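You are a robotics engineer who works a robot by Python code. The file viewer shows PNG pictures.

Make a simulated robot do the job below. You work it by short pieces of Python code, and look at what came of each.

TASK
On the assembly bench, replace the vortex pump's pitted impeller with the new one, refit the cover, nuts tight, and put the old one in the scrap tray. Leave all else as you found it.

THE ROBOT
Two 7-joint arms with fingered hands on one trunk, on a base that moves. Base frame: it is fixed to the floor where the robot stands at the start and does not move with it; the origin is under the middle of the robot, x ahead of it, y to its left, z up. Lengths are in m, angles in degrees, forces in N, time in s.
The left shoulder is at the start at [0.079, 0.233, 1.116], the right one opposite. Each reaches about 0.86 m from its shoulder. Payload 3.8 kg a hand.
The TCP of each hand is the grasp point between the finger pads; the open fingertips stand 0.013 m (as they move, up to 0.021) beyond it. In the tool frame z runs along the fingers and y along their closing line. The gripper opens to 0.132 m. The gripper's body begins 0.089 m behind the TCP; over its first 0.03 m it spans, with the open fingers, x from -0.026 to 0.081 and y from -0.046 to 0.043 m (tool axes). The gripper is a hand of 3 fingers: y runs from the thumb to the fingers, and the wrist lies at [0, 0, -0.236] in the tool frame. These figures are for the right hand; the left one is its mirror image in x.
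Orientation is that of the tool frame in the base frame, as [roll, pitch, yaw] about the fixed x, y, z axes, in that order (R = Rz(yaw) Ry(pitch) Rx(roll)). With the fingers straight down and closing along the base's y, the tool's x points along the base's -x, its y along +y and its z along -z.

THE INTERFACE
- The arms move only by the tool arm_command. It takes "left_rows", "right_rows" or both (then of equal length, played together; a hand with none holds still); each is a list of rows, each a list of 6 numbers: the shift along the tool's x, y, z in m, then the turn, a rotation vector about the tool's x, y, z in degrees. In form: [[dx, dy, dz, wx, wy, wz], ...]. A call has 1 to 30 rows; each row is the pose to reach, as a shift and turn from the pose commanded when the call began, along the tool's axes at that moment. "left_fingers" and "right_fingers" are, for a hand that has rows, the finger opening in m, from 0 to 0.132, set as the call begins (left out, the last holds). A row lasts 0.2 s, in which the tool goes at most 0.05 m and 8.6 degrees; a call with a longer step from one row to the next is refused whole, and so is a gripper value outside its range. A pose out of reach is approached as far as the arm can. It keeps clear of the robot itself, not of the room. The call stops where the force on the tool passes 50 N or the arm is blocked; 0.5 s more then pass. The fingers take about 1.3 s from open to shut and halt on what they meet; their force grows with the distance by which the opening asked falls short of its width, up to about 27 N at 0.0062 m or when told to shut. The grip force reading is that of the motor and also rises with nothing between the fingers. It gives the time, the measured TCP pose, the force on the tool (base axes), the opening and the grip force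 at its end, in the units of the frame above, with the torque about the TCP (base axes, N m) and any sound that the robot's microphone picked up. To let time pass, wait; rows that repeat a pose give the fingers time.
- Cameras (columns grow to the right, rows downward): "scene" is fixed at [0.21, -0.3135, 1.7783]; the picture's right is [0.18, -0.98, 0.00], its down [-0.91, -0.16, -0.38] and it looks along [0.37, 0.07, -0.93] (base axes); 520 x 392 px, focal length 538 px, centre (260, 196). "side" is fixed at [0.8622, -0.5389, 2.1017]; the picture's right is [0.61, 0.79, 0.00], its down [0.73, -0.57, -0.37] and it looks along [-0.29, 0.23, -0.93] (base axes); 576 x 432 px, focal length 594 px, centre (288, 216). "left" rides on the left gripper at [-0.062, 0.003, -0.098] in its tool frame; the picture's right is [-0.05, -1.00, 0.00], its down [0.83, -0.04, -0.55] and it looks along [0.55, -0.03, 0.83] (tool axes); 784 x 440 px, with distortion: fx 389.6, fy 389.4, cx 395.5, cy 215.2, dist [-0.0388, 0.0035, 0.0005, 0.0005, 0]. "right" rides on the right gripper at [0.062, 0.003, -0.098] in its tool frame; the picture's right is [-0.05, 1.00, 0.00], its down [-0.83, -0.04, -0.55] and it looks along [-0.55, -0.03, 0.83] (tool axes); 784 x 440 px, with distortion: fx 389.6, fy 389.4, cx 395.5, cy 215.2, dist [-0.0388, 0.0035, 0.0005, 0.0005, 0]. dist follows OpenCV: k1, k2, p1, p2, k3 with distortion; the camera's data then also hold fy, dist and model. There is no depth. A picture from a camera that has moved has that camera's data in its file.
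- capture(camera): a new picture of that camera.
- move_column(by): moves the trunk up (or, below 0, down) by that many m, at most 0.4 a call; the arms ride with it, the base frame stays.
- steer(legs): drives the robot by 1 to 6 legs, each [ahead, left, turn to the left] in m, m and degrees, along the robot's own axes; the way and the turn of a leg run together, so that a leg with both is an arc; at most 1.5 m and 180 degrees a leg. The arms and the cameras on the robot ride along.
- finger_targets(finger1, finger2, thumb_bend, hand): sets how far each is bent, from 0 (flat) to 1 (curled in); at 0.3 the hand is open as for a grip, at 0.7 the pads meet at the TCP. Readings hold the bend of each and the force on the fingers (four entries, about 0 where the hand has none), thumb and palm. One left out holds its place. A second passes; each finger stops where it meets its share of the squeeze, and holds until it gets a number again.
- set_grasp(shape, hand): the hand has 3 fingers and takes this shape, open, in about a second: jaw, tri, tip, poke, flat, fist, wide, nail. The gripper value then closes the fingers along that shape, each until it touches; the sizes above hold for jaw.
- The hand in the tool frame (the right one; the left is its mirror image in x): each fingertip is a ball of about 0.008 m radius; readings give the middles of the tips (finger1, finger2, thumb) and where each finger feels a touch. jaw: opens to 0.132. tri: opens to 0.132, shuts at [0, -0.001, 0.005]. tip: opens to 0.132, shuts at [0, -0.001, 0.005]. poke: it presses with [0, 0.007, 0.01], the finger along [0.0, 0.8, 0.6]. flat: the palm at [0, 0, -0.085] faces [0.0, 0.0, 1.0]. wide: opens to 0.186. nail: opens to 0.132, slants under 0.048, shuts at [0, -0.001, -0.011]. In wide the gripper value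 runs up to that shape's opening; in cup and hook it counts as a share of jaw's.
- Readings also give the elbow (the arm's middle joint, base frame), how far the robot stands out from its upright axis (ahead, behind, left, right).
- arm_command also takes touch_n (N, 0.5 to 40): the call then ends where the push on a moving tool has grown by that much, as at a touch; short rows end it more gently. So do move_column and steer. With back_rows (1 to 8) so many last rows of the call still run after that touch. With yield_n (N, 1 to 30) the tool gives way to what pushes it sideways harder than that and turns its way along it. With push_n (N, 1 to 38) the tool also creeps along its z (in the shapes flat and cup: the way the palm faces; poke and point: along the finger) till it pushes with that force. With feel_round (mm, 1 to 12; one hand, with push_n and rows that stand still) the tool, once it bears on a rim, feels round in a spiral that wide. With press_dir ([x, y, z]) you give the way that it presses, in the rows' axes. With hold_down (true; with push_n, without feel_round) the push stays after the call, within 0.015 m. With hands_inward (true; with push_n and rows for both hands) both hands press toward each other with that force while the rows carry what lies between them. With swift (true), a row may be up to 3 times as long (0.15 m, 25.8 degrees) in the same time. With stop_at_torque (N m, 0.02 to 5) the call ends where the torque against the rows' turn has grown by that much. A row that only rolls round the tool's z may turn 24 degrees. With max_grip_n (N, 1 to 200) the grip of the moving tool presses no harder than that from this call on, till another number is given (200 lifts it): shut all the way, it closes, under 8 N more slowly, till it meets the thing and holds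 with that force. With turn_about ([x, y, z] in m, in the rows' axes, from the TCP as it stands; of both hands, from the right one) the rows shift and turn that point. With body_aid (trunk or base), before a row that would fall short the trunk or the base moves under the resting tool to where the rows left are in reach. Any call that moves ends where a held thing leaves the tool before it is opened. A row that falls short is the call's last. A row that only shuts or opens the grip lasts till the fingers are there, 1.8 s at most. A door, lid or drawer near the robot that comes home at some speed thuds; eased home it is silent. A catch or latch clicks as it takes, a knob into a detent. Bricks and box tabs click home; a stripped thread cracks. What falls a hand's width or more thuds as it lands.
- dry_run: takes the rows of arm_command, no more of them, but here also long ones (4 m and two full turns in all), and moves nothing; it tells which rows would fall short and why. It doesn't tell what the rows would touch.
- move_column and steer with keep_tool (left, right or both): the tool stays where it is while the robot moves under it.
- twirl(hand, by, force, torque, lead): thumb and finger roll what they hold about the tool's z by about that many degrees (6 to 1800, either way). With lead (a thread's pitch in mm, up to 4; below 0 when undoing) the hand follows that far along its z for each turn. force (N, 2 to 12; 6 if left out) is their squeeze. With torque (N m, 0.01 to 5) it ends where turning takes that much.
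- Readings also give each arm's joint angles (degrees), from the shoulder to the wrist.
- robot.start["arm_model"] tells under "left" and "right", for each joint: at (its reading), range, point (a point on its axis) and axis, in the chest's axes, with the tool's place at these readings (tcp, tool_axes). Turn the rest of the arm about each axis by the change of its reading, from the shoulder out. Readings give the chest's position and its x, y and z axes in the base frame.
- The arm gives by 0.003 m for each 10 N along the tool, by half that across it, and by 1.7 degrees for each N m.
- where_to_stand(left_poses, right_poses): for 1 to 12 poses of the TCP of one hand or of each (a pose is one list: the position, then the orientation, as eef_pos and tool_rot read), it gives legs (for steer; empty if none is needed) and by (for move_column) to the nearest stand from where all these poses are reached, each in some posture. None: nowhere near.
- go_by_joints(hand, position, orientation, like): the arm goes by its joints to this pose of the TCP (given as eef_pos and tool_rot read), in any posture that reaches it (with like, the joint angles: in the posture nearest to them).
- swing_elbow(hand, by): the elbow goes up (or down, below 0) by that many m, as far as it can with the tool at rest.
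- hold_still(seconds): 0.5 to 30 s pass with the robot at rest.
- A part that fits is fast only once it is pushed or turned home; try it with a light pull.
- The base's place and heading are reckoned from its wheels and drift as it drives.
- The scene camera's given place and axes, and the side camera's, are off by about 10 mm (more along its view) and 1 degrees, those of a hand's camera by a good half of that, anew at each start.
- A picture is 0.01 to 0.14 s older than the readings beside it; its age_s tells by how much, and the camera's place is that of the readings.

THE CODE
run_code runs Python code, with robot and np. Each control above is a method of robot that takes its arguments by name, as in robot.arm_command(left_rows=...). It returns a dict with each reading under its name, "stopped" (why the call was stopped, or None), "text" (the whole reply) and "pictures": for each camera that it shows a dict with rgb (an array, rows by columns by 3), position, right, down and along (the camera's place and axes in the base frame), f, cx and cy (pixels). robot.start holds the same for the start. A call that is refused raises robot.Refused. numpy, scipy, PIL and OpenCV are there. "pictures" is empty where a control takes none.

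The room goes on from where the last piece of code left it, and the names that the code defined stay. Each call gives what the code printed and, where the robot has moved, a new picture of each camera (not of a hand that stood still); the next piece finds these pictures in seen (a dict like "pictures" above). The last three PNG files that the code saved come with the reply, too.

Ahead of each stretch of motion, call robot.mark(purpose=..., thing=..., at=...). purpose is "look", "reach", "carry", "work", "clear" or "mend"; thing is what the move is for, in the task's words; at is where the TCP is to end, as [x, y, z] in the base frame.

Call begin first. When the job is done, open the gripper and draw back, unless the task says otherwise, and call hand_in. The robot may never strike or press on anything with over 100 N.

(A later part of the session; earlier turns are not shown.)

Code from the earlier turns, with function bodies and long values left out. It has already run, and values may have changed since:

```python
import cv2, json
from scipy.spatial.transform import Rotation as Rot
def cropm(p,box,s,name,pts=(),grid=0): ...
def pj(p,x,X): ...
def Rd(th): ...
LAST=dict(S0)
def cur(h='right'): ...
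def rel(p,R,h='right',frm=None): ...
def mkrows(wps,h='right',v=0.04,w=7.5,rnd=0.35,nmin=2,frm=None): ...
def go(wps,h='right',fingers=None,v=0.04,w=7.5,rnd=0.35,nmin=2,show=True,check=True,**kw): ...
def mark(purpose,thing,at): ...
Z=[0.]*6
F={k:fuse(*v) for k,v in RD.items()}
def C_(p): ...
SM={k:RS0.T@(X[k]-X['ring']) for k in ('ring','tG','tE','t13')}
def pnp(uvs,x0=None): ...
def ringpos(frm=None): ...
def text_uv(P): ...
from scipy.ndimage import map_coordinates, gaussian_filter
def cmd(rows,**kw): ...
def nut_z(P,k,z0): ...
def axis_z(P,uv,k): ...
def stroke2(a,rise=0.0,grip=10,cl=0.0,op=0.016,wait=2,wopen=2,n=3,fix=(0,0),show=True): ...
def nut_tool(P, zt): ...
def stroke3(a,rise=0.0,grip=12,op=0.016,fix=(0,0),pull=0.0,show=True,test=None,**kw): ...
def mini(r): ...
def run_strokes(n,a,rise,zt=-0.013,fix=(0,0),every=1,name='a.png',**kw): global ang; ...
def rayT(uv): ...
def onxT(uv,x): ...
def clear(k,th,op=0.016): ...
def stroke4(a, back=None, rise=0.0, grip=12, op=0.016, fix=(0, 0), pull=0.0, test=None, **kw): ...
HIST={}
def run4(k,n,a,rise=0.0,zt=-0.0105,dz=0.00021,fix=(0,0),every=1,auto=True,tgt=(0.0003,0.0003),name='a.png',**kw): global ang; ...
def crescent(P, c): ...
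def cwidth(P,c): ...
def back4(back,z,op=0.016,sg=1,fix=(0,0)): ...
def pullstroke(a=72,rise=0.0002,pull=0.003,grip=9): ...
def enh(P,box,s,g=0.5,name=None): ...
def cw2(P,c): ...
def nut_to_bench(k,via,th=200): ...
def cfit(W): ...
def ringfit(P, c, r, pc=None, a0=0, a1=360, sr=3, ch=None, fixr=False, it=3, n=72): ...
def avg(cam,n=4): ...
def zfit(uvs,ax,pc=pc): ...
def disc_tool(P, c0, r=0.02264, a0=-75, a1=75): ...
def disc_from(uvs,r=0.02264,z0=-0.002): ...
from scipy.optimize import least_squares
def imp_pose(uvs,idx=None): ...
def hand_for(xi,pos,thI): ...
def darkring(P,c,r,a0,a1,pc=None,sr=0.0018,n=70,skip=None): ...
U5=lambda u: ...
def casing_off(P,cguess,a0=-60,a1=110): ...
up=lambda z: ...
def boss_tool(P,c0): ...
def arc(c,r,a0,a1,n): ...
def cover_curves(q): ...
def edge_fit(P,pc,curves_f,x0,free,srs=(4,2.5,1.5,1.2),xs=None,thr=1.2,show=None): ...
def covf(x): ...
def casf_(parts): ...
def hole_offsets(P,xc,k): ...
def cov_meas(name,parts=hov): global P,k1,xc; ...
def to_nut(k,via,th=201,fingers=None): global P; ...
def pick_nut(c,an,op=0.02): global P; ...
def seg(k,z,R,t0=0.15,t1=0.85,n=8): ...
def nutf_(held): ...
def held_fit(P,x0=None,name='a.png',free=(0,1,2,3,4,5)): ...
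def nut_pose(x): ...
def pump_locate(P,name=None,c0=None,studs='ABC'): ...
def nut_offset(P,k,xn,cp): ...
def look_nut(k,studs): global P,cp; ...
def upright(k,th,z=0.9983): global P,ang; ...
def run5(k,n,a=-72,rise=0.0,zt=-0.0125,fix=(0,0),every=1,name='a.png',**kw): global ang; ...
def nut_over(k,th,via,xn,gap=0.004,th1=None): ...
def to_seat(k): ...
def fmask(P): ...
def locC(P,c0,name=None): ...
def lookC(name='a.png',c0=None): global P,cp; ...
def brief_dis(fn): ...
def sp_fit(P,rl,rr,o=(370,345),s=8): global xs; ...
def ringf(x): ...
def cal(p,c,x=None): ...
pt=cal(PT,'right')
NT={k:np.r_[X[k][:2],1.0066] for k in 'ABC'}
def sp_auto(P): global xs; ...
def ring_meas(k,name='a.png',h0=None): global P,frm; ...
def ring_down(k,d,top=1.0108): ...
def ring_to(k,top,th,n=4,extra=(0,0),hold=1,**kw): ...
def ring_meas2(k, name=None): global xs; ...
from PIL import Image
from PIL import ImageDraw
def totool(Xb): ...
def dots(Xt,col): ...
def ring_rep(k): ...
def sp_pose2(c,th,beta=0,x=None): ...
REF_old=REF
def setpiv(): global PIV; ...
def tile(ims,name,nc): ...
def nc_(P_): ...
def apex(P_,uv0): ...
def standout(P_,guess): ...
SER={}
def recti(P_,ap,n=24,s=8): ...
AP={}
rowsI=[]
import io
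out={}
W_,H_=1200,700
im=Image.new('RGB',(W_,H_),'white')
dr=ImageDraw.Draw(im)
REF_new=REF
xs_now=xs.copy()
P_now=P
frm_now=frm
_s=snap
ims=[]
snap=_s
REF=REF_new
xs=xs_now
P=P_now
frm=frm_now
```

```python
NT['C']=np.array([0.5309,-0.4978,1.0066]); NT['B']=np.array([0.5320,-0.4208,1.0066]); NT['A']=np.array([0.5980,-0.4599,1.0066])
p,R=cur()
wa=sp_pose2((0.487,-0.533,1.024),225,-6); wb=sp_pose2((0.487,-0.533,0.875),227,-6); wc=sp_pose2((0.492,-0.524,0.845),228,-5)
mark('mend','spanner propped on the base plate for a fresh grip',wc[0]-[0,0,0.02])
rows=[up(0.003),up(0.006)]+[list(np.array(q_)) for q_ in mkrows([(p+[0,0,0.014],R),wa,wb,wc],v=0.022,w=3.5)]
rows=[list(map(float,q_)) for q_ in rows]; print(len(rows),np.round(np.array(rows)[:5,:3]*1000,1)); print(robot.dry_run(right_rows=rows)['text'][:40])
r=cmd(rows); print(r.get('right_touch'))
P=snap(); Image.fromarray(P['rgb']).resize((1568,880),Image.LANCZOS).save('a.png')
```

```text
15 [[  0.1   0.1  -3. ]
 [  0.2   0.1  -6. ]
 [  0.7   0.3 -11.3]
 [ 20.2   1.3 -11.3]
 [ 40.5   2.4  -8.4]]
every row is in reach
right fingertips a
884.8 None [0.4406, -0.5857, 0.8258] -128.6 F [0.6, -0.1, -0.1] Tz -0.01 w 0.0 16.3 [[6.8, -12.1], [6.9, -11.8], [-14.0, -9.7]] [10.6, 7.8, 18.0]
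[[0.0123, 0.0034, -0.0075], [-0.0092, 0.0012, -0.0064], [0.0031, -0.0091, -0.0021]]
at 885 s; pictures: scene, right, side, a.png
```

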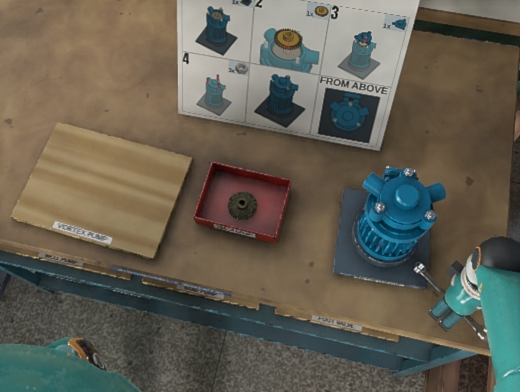

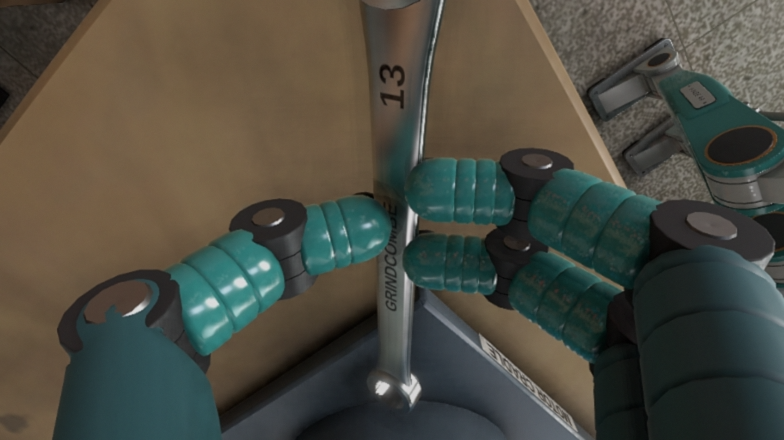

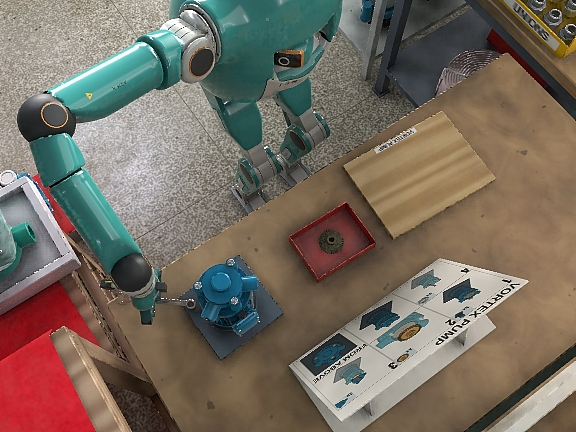

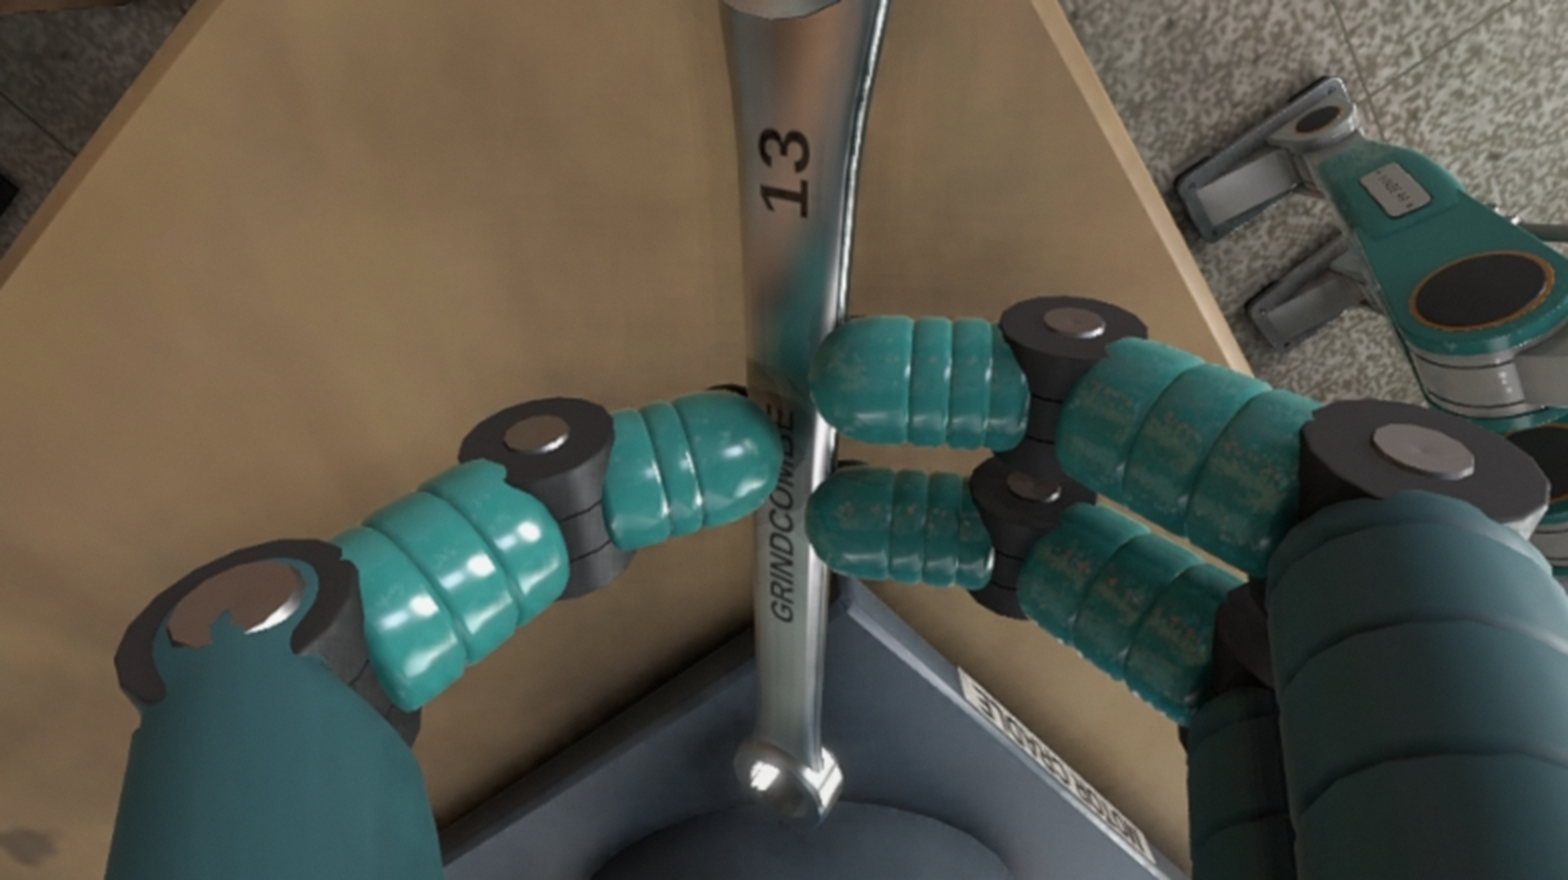

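```python
uv=dict(ring=np.array((783/2,795/2)),tG=np.array((782/2,622/2)),tE=np.array((780/2,404/2)),t13=np.array((786/2,176/2)))
def f(x):
    Rm=Rot.from_rotvec(x[3:]).as_matrix()
    return np.r_[np.concatenate([(pj(pt,np.zeros(6),x[:3]+Rm@SM[k])[0]-q)/(1.5 if k=='ring' else 0.6) for k,q in uv.items()]),(x[3]+0.7)/0.02]
s=least_squares(f,[-0.078,0,-0.01,-0.7,0,0],x_scale=0.01); xs=s.x; print(np.round(xs[:3]*1000,1),np.round(np.degrees(xs[3:]),1),np.round(s.fun,1))
p,R=cur(); Rm=Rot.from_rotvec(xs[3:]).as_matrix(); W_=lambda q:np.round(p+R@(xs[:3]+Rm@np.array(q)),4)
print('ring mid',W_([0,0,0.005]),'ring low',W_([0,-0.0105,0.010]),'grip',W_([0.08,0,0.005]),'head',W_([0.162,0,0.005]),'head low',W_([0.162,-0.014,0.0085]),LAST['right_tool_rot'])
enh(P,(355,350,435,430),10,0.8,'a.png')
```

```text
[-85.  -10.8  -8.1] [-39.9  -2.4   2.6] [-2.6  0.9  0.5 -0.9  1.7  0.8 -1.2 -0.2  0.2]
ring mid [ 0.4999 -0.5238  0.8257] ring low [ 0.5031 -0.5271  0.815 ] grip [ 0.4465 -0.5834  0.8279] head [ 0.3918 -0.6444  0.8302] head low [ 0.3977 -0.6501  0.8183] [178.4, -2.8, -128.6]
at 885 s; pictures: a.png
```

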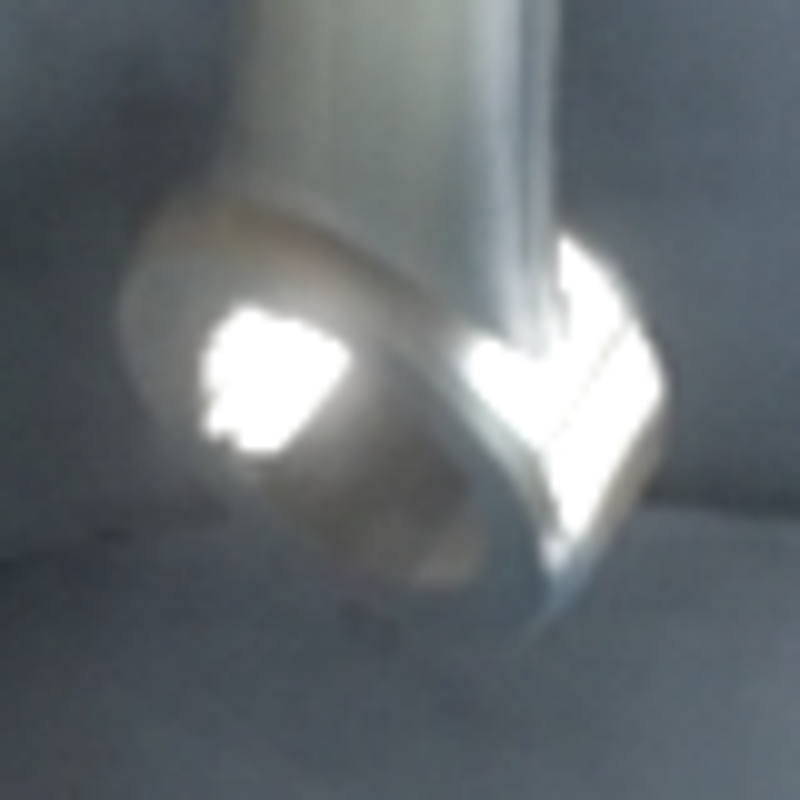

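```python
Sc=avg('scene',4); Sd=avg('side',4); cs=cal(Sc,'scene'); cd_=cal(Sd,'side')
a_=cropm(Sc,(405,255,500,350),9,'a.png',list(pj(cs,np.zeros(6),np.array([W_([0,0,0.005]),W_([0.162,0,0.005])]))))
b_=cropm(Sd,(140,280,210,320),14,'b.png',list(pj(cd_,np.zeros(6),np.array([W_([0,0,0.005])]))))
```

```text
at 885 s; pictures: a.png, b.png
```

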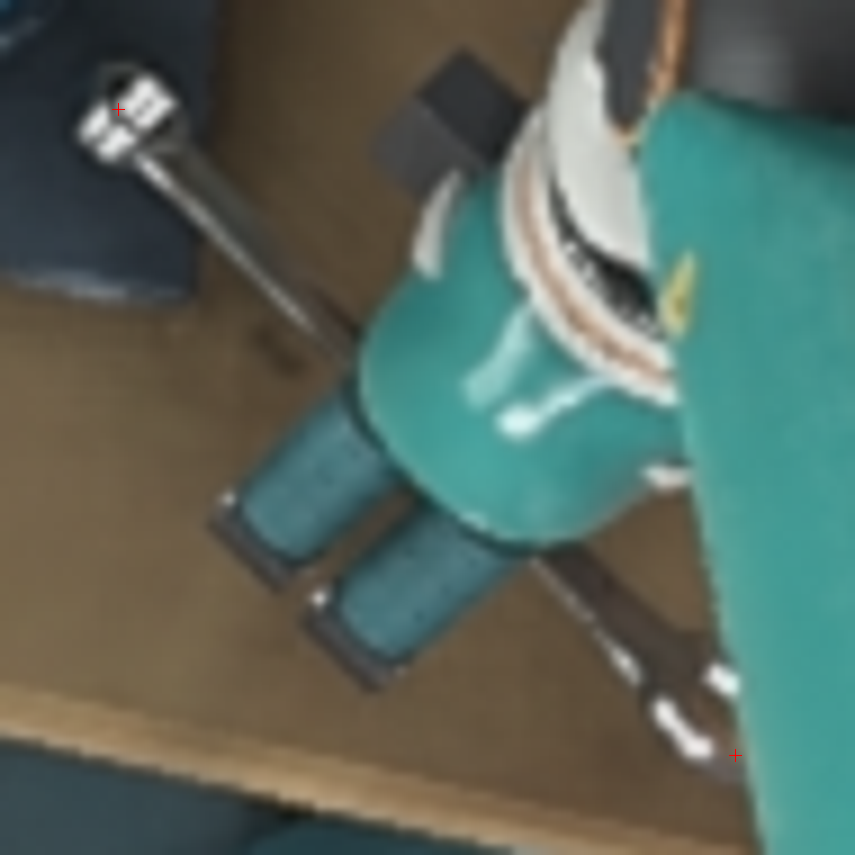

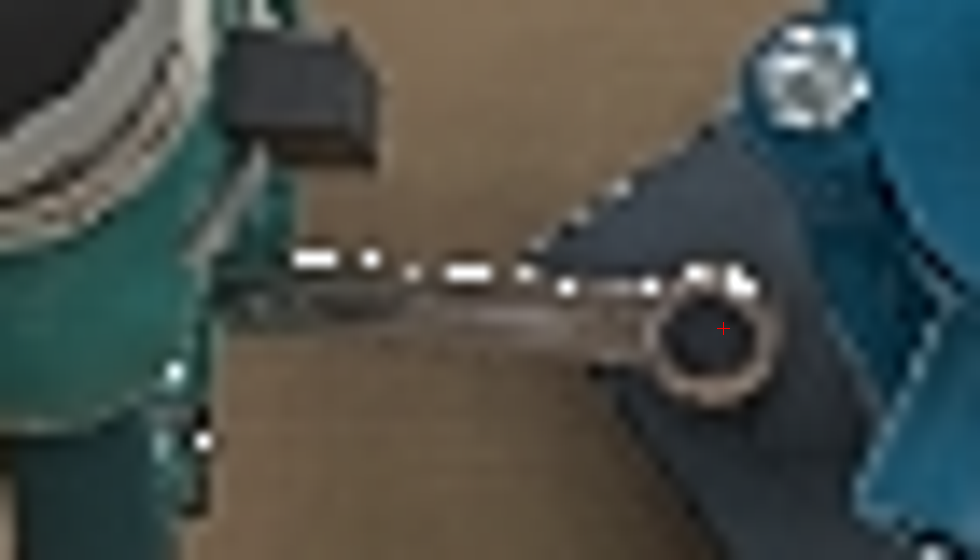

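```python
p,R=cur(); gp=np.array([0,-0.004,-0.005]); Rn=R@Rot.from_rotvec(np.radians([15,-5.2,0])).as_matrix()
def rw(t,dz):
    Rt_=R@Rot.from_rotvec(np.radians([15,-5.2,0])*t).as_matrix(); return list(map(float,rel(p+R@gp+[0,0,-dz]-Rt_@gp,Rt_)))
r=cmd([rw(0.3,0.002),rw(0.7,0.006),rw(1,0.010),rw(1,0.0125),rw(1,0.0145)],touch_n=2.5); print(r.get('right_touch'))
P=snap(); Image.fromarray(P['rgb']).save('b.png')
r=cmd([Z,Z,Z],right_fingers=0.028)
P=snap(); Image.fromarray(P['rgb']).resize((1568,880),Image.LANCZOS).save('a.png')
```

```text
886.2 None [0.4413, -0.5857, 0.8113] -128.3 F [-0.7, 0.7, -0.4] Tz -0.04 w 0.0 16.1 [[6.8, -12.1], [4.8, -12.0], [-12.2, -10.9]] [9.2, 7.9, 16.5]
[[0.012, 0.0035, -0.0081], [-0.0105, 0.0002, -0.0083], [0.0024, -0.0081, -0.0014]]
888.0 None [0.4413, -0.5857, 0.8116] -128.3 F [-0.8, 0.2, -0.4] Tz -0.02 w 0.0266 0.1 [[22.2, -10.7], [21.8, -11.6], [-23.1, -12.1]] [0.1, 0.0, 0.0]
at 888 s; pictures: scene, right, side, b.png, a.png
```

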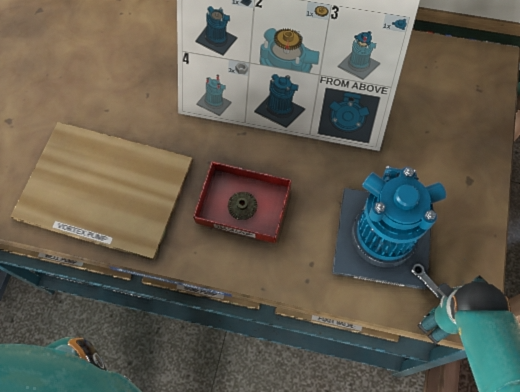

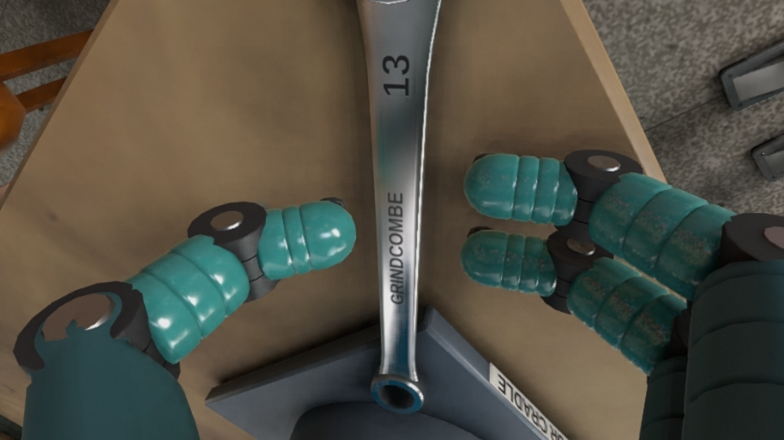

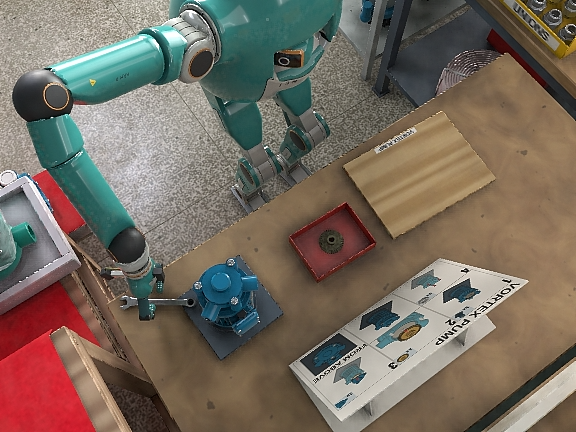

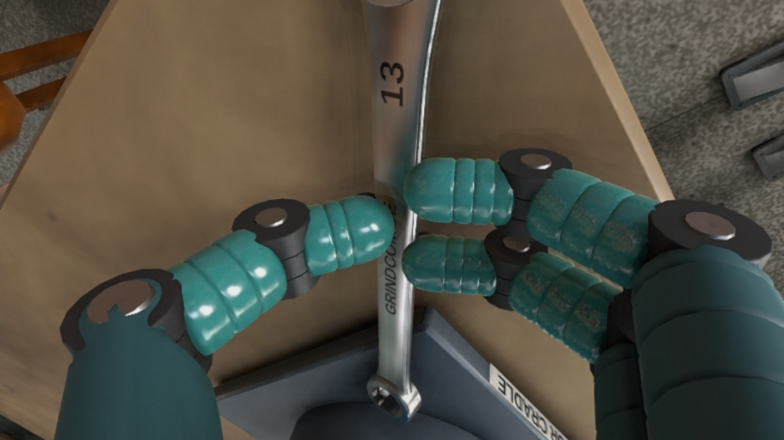

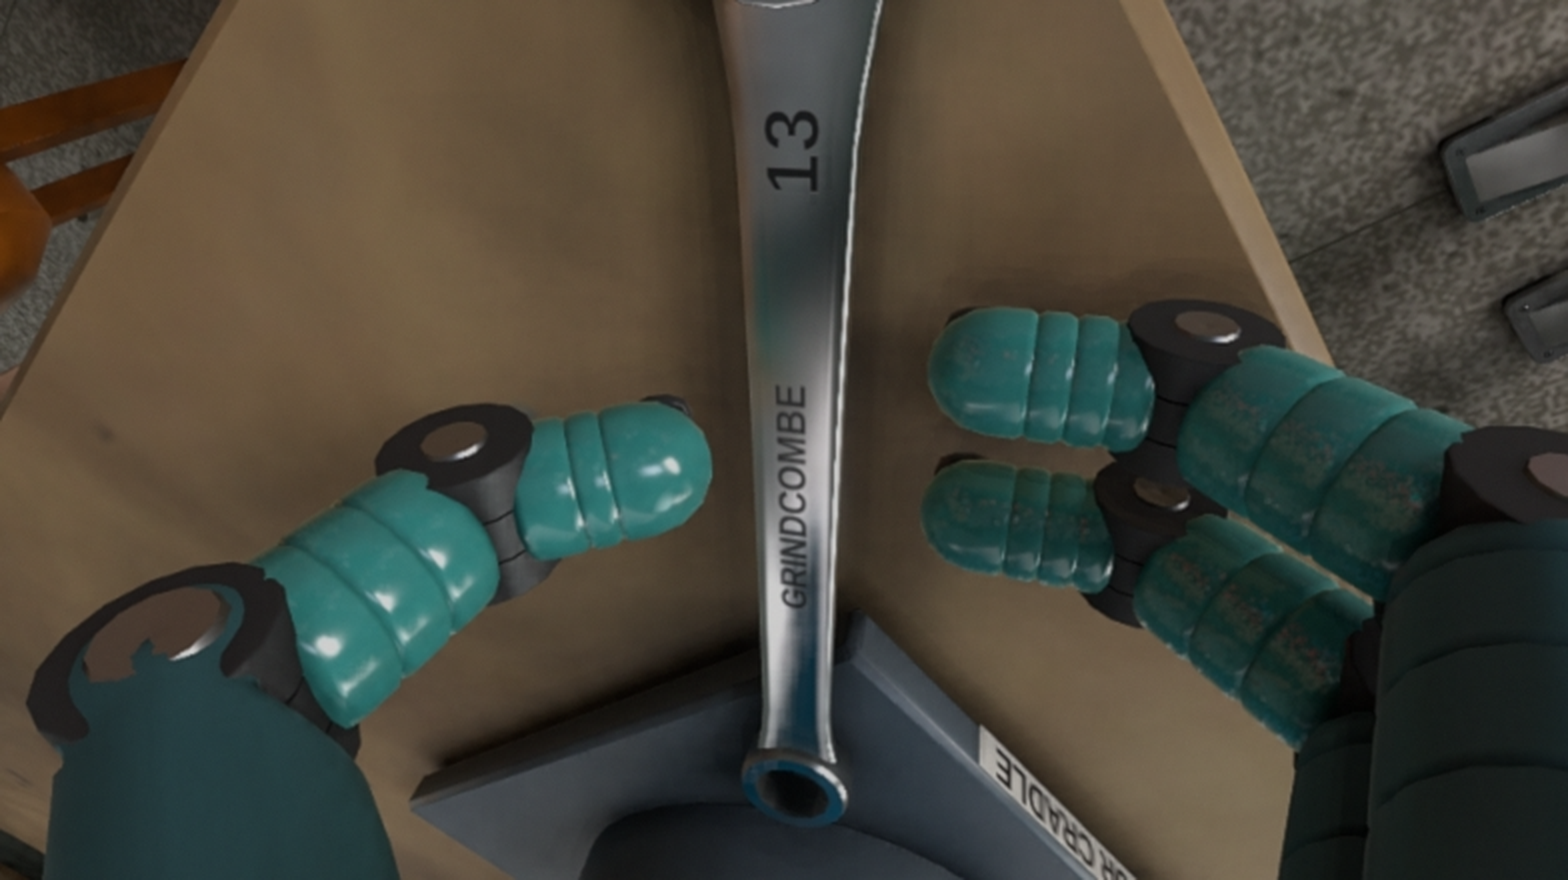

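```python
P=snap(); P['rgb']=avg('right',4)['rgb']; enh(P,(355,40,445,320),4,0.75,'a.png'); enh(P,(360,365,440,425),12,0.7,'b.png')
```

```text
at 888 s; pictures: a.png, b.png
```

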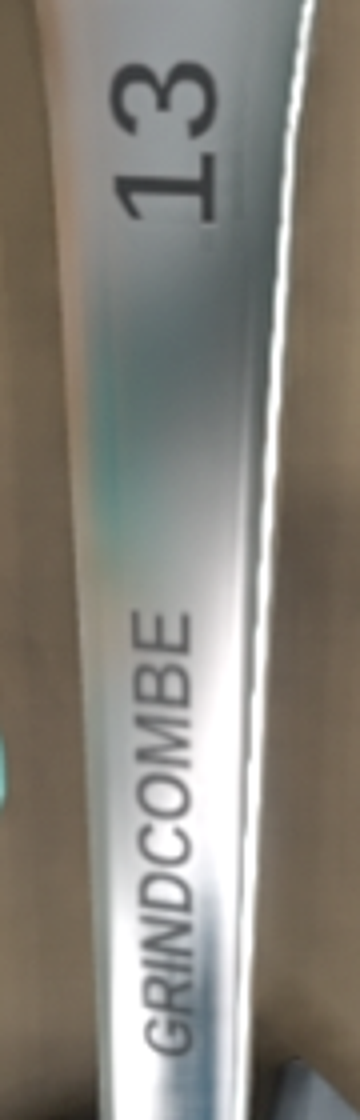

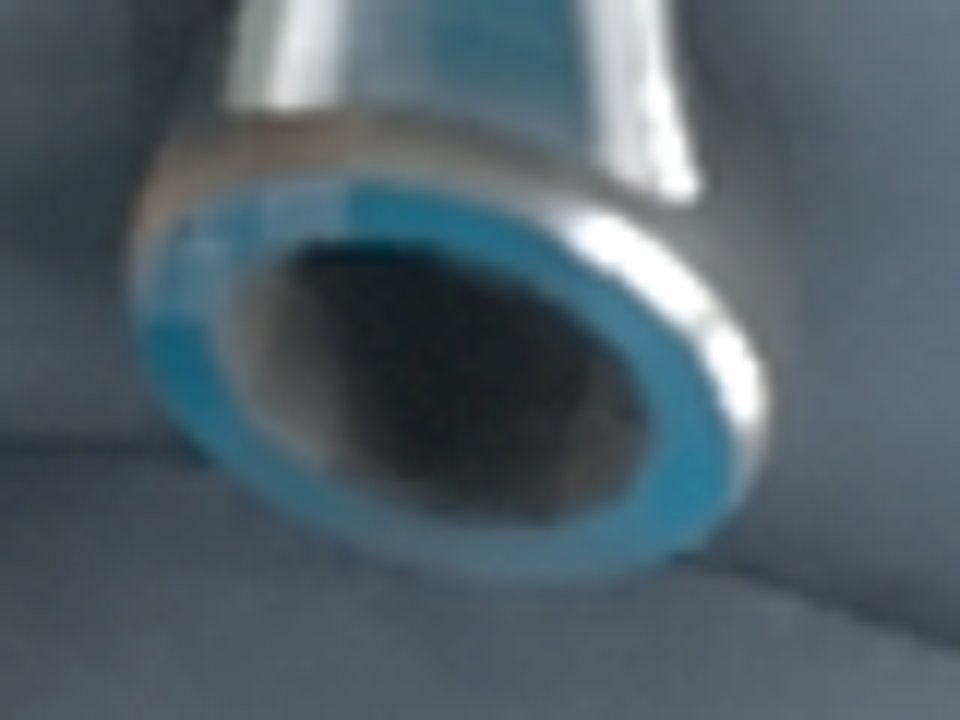

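```python
uv=dict(rl=np.array((360+218/12,365+340/12)),rr=np.array((360+650/12,365+425/12)),tG=np.array((355+170/4,40+1057/4)),tE=np.array((355+161/4,40+613/4)),t13=np.array((355+163/4,40+146/4)))
xs=pnp(uv,np.array([-0.08,-0.004,-0.006,-0.25,-0.03,0.02])); c,th,ax=ringpos(); print(c,th,np.degrees(Rd(th).T@ax)[:2])
p,R=cur(); Rm=Rot.from_rotvec(xs[3:]).as_matrix(); g_=p+R@(xs[:3]+Rm@[0.084,0,0.005]); print(g_)
beta=np.degrees(np.arcsin((R@Rm)[2,0])); print(beta)
```

```text
pnp [-83.0517  -7.3706  -8.5569] [-12.1083  -2.6212   2.2804] [-0.8 -0.3  1.3  0.3 -1.5 -0.2  0.1 -0.   0.3  0.2]
[ 0.4966 -0.5242  0.8251] 229.8 [-5.2651 -0.8619]
[ 0.4429 -0.5877  0.8124]
-5.273795686071854
at 888 s; pictures: none, as the robot has not moved
```

```python
Rg=Rd(229.8)@Rot.from_rotvec([0,np.radians(-5.2),0]).as_matrix()
pg=g_-Rg@[0,-0.0012,-0.0122]; print(pg)
mark('reach','spanner',pg)
q=np.array(rel(pg+[0,0,0.003],Rg)); q2=np.array(rel(pg,Rg))
r=cmd([list(map(float,q*t)) for t in (0.3,0.7,1.0)]+[list(map(float,q2))]*2,touch_n=3)
P=snap(); P['rgb']=avg('right',4)['rgb']; enh(P,(355,50,445,340),4,0.75,'a.png'); enh(P,(370,380,450,440),12,0.7,'b.png')
```

```text
[ 0.4427 -0.5861  0.8002]
889.3 None [0.4421, -0.5843, 0.7998] -129.9 F [0.3, 0.3, -1.0] Tz 0.0 w 0.0267 0.0 [[22.2, -10.7], [21.8, -11.6], [-23.1, -12.1]] [0.0, 0.0, 0.1]
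at 889 s; pictures: scene, right, side, a.png, b.png
```

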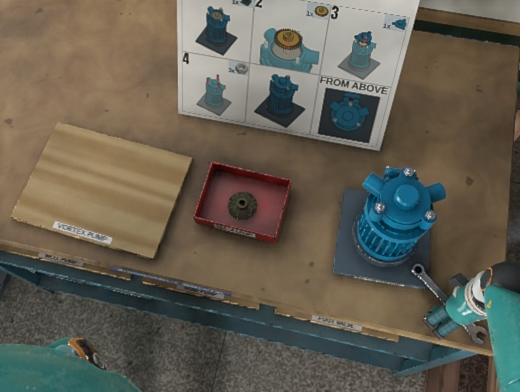

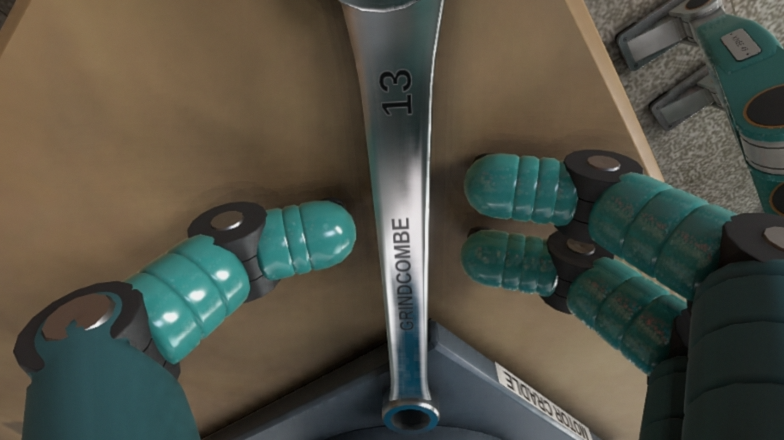

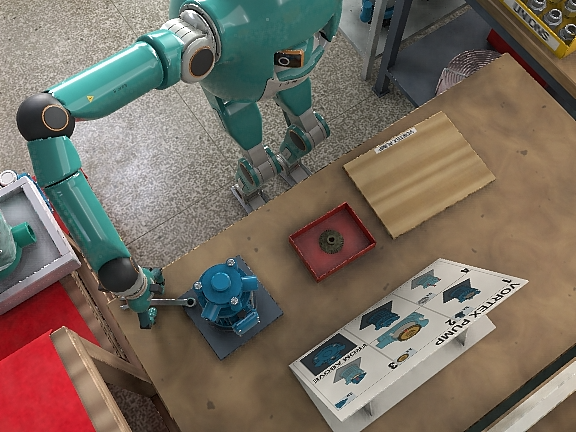

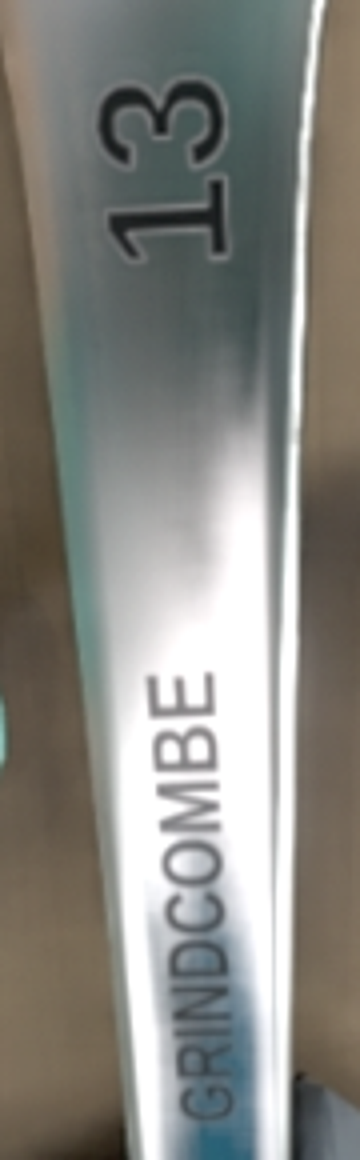

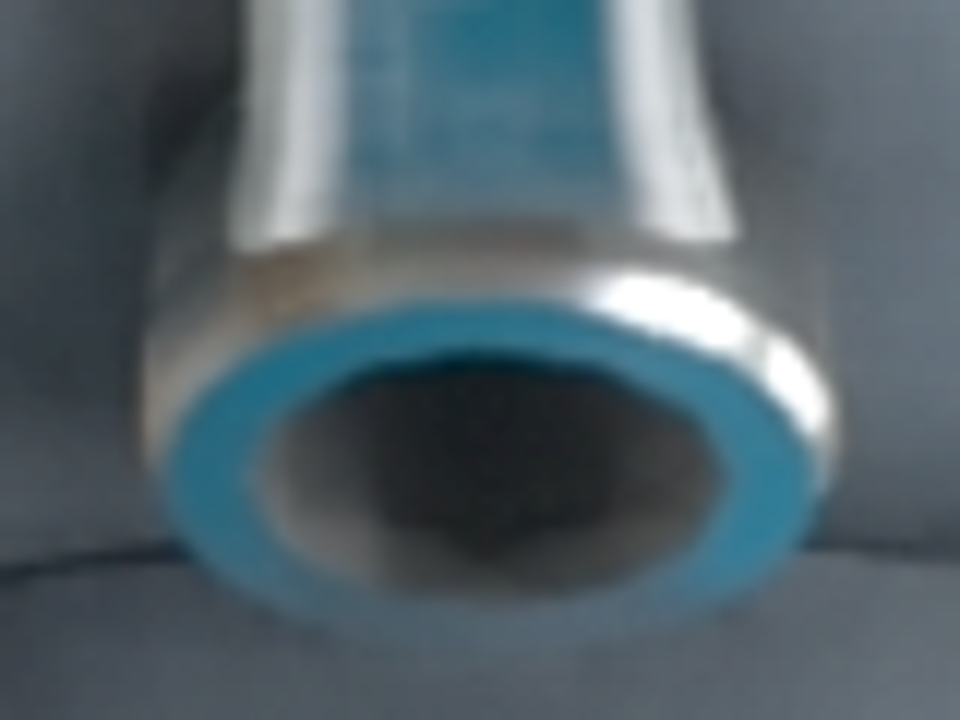

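```python
uv=dict(rl=np.array((370+255/12,380+480/12)),rr=np.array((370+727/12,380+470/12)),tG=np.array((355+207/4,50+1119/4)),tE=np.array((355+180/4,50+677/4)),t13=np.array((355+165/4,50+172/4)))
xs=pnp(uv,np.array([-0.083,-0.002,-0.018,0,0,0])); Rm=Rot.from_rotvec(xs[3:]).as_matrix(); mid=xs[:3]+Rm@[0.083,0,0.005]; print(np.round(mid*1000,1))
assert -0.0145<mid[2]<-0.011 and abs(mid[1])<0.003
REF=(P,{k:uv[k] for k in ('tG','tE','t13')})
r=cmd([Z,Z,Z],right_fingers=0.0,max_grip_n=16); print(r.get('right_touch'))
P=snap(); t_=text_uv(P); print(t_); Image.fromarray(P['rgb']).resize((1568,880),Image.LANCZOS).save('a.png')
```

```text
pnp [-83.1946  -1.9258 -17.7675] [-0.0273 -0.1146  0.1398] [-0.  -0.1 -0.1 -0.1 -0.3  1.   0.8 -0.8 -0.4  0.2]
[ -0.2  -1.7 -12.6]
891.0 None [0.4419, -0.5846, 0.7994] -130.0 F [0.1, -0.6, -0.2] Tz 0.0 w 0.0089 16.1 [[12.2, -10.9], [11.1, -11.2], [-13.8, -12.5]] [6.7, 6.5, 13.1]
[[0.0115, 0.0051, -0.0104], [-0.0112, 0.0058, -0.0116], [0.0001, -0.0079, -0.0128]]
weak tG 0.69
{'tG': array([408.75, 332.  ]), 'tE': array([402.875, 221.5  ]), 't13': array([400.   ,  95.125])}
at 891 s; pictures: scene, right, side, a.png
```

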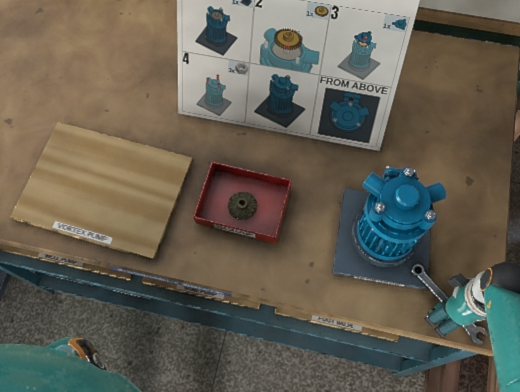

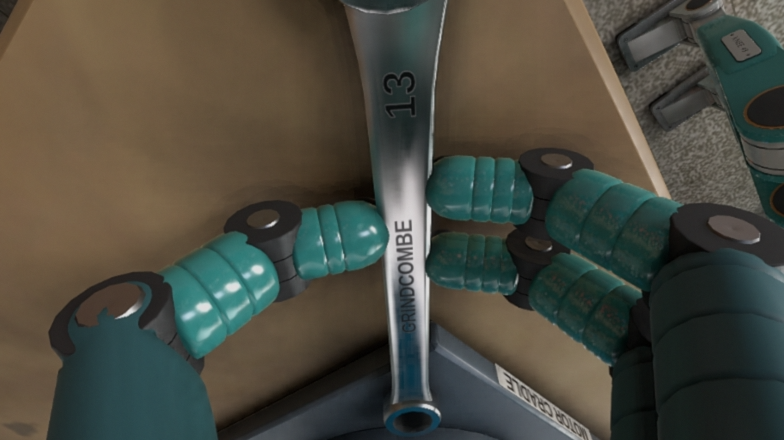

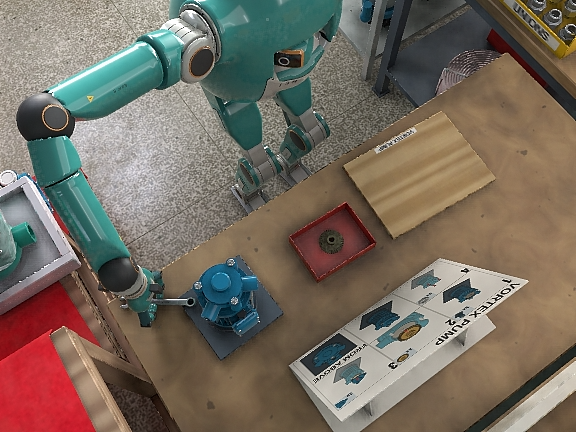

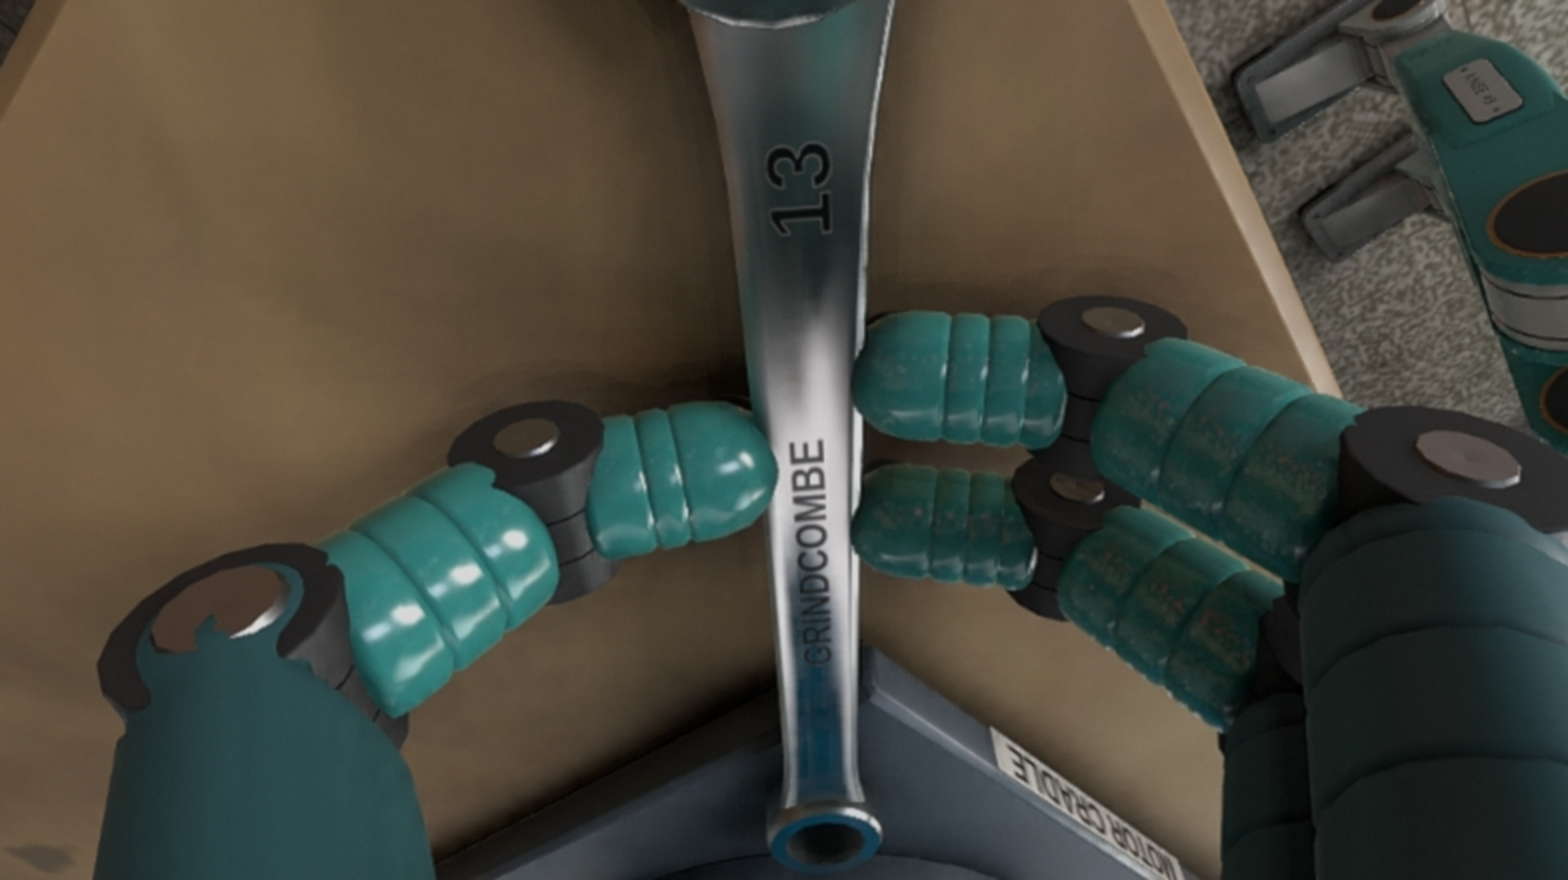

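```python
uv=dict(rl=np.array((393.3,421.6)),rr=np.array((433,420.8)),**t_); xs=pnp(uv,xs)
xp=xs.copy(); xp[2]-=0.0012; xp[4]-=np.radians(1.2); xp[3]=np.radians(1.3)
wa=sp_pose2((0.492,-0.528,0.87),229,-3,xp); wb=sp_pose2((0.494,-0.528,1.035),226.5,0,xp); wc=sp_pose2(np.r_[NT['C'][:2],1.031],225.8,0,xp); wd=sp_pose2(np.r_[NT['C'][:2],1.0205],225.8,0,xp)
mark('carry','spanner to cover nut',wd[0])
r=go([wa,wb,wc,wd],v=0.028,w=4.5); print(r.get('right_touch'))
P=snap(); P['rgb']=avg('right',4)['rgb']; t_=text_uv(P); print(t_); enh(P,(360,60,450,350),4,0.9,'a.png'); enh(P,(370,380,450,440),12,0.9,'b.png')
```

```text
pnp [-83.3768  -1.1419 -18.3167] [-0.0883  0.0729  0.0975] [ 0.3 -0.  -0.7 -0.1  0.7  0.8  1.  -0.6 -0.8  0.1]
t 893.6 stop None | eef_pos=[0.4696, -0.5592, 1.0032] tool_rot=[178.5, -1.1, -134.3] wrist_force=[-0.7, 0.1, -1.4] ft_torque=[-0.02, -0.01, 0.02] grip_width=0.0087 grasp_force=15.7
    right joints allow a turn about the tool's z of: [150.0, -210.0]
[[0.0118, 0.0066, -0.0111], [-0.0106, 0.0053, -0.0106], [0.0002, -0.0083, -0.0123]]
{'tG': array([408.75 , 332.375]), 'tE': array([401.875, 221.375]), 't13': array([397.5  ,  94.875])}
at 894 s; pictures: scene, right, side, a.png, b.png
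```

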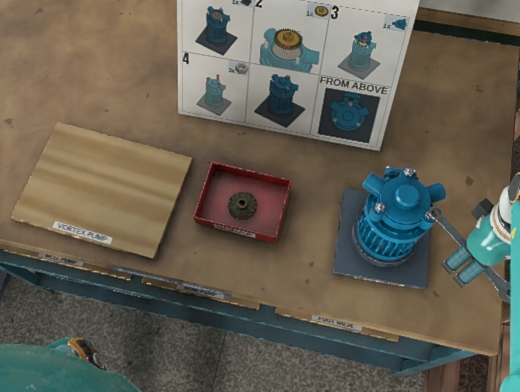

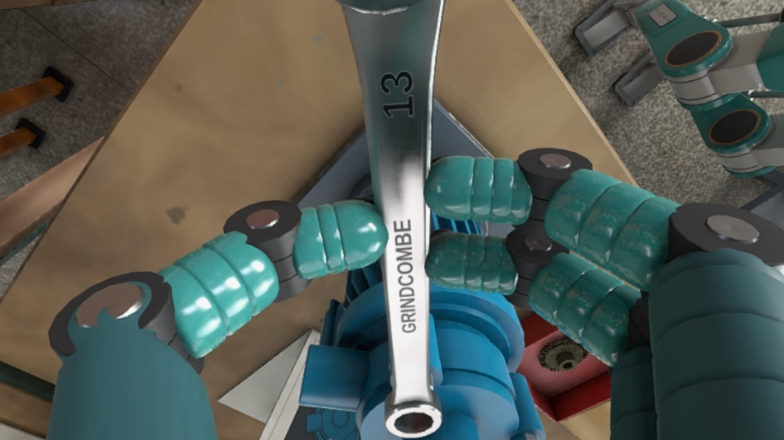

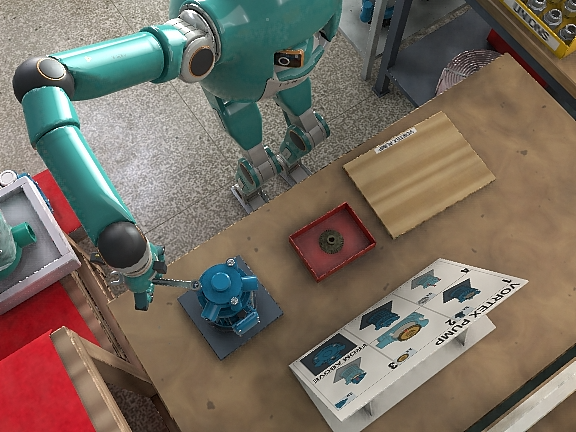

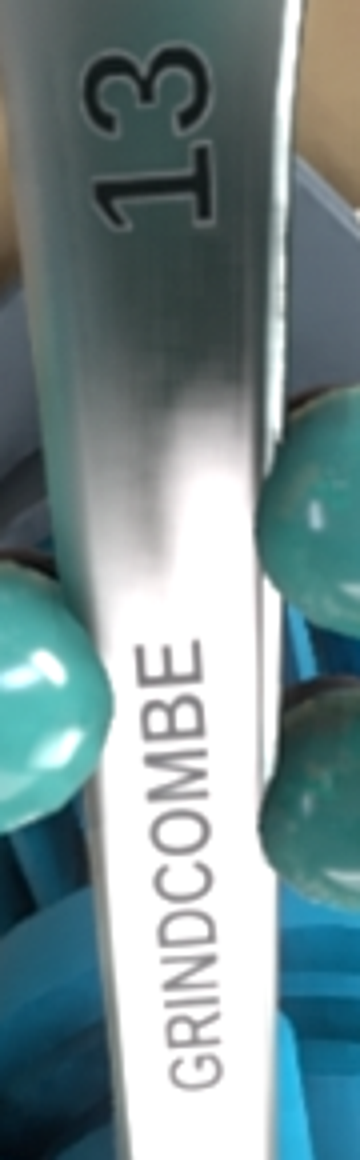

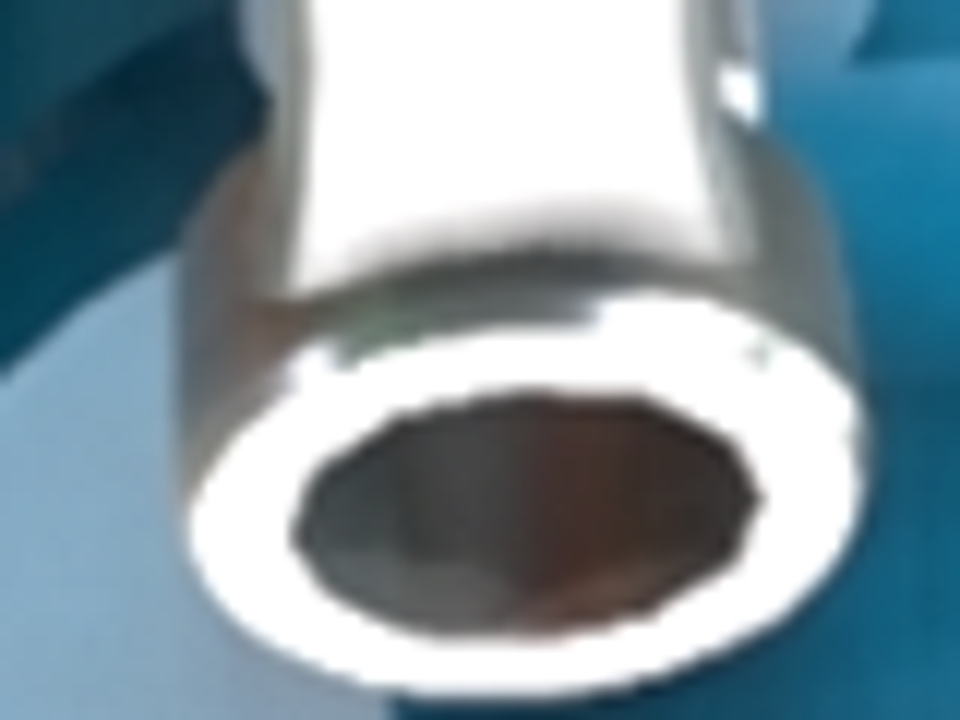

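```python
def rectsp(P_,x,c,hw=(0.007,0.0045),res=0.00006):
    a=np.arange(-hw[0],hw[0],res); b=np.arange(-hw[1],hw[1],res); A_,B_=np.meshgrid(a,b,indexing='ij')
    Q_=np.c_[c[0]+A_.ravel(),c[1]+B_.ravel(),np.full(A_.size,c[2])]@Rot.from_rotvec(x[3:]).as_matrix().T+x[:3]
    uv=pj(pt,np.zeros(6),Q_); g=np.log(P_['rgb'].astype(float).mean(2)+10)
    im=map_coordinates(g,[uv[:,1]-.5,uv[:,0]-.5],order=1,mode='nearest').reshape(A_.shape); return (gaussian_filter(im,1.5)-gaussian_filter(im,12)).astype(np.float32)
# pose of the old reference picture
_x=xs.copy(); _R=REF; REF=REF_old; xs=np.array([-0.0912,-0.0005,-0.010,0.08,0,-0.01]); sp_auto(REF_old[0]); x_old=xs.copy(); xs=_x; REF=_R
OFFS={'tG':0.003,'tE':-0.003,'t13':0.0}
def anchor(k):  # where the old mark's ray meets the text plane
    f=lambda q:pj(pt,np.zeros(6),(x_old[:3]+Rot.from_rotvec(x_old[3:]).as_matrix()@np.r_[q,SM[k][2]])[None])[0]-REF_old[1][k]
    return np.r_[least_squares(f,SM[k][:2],x_scale=1e-3).x,SM[k][2]]
TPL={k:rectsp(REF_old[0],x_old,anchor(k)+[OFFS[k],0,0],hw=(0.005 if k!='t13' else 0.0062,0.0034 if k!='t13' else 0.0042)) for k in OFFS}
def text_uv(P_,x=None):
    x=xs if x is None else x; o={}
    for k in OFFS:
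        T_=TPL[k]; I_=rectsp(P_,x,SM[k]+[OFFS[k],0,0],hw=(T_.shape[0]*0.00003+0.0021,T_.shape[1]*0.00003+0.0021))
        m=cv2.matchTemplate(I_,T_,cv2.TM_CCOEFF_NORMED); i,j=np.unravel_index(m.argmax(),m.shape)
        if m.max()<0.7: print('weak',k,round(float(m.max()),2))
        q=SM[k]+np.array([i-(m.shape[0]-1)/2,j-(m.shape[1]-1)/2,0])*0.00006
        o[k]=pj(pt,np.zeros(6),(x[:3]+Rot.from_rotvec(x[3:]).as_matrix()@q)[None])[0]
    return o
uv=dict(rl=np.array((370+292/12,380+532/12)),rr=np.array((370+763/12,380+498/12)),**t_); xs=pnp(uv,xs); print(text_uv(P))
d,th=ring_meas('C',None); d,th=ring_meas('C','a.png'); d=ring_rep('C')
```

```text
pnp [-91.828   -0.425   -8.8686] [-3.7584  0.2273 -0.9251] [ 0.5  0.  -1.1 -0.2  1.6  1.2  0.4 -0.9 -0.7  0.1]
pnp [-83.5282  -0.8449 -18.8903] [ 2.7842 -0.583  -0.1962] [-0.3 -0.1  0.1 -0.2  0.3  1.   0.7 -0.9 -0.5  0.3]
{'tG': array([408.7857, 332.2092]), 'tE': array([402.3523, 220.0321]), 't13': array([397.1679,  94.1744])}
pnp [-83.5927  -0.8854 -19.0602] [ 2.3105 -1.0834 -0.1758] [-0.2 -0.   0.1 -0.1  0.1  0.5 -0.2 -0.5  0.1  0.2]
h [-0.3 -0.7 -0.4] {'rim': (42, 0.16), 'groove': (17, 0.12), 'lugB': (11, 0.31), 'lugC': (4, 0.26)}
ring top [ 0.5303 -0.5017  1.0209] heading 225.9 tilt [ 0.  -0.8] nut - ring bottom [ 0.51  3.98 -6.25] along/side [-3.21  2.4 ]
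pnp [-83.5043  -0.8854 -19.0887] [ 2.289  -1.0214 -0.1742] [-0.  -0.   0.  -0.1  0.2  0.4 -0.2 -0.4  0.1  0.1]
h [-0.3 -0.7 -0.4] {'rim': (41, 0.17), 'groove': (17, 0.14), 'lugB': (11, 0.32), 'lugC': (4, 0.26)}
ring top [ 0.5303 -0.5017  1.0209] heading 225.9 tilt [ 0.1 -0.8] nut - ring bottom [ 0.56  4.03 -6.27] along/side [-3.28  2.4 ]
  bottom(10mm) off along/side/z [-3.29  2.43  4.27] xs [-83.5  -0.9 -19.1] [ 2.3 -1.  -0.2]
at 894 s; pictures: a.png
```

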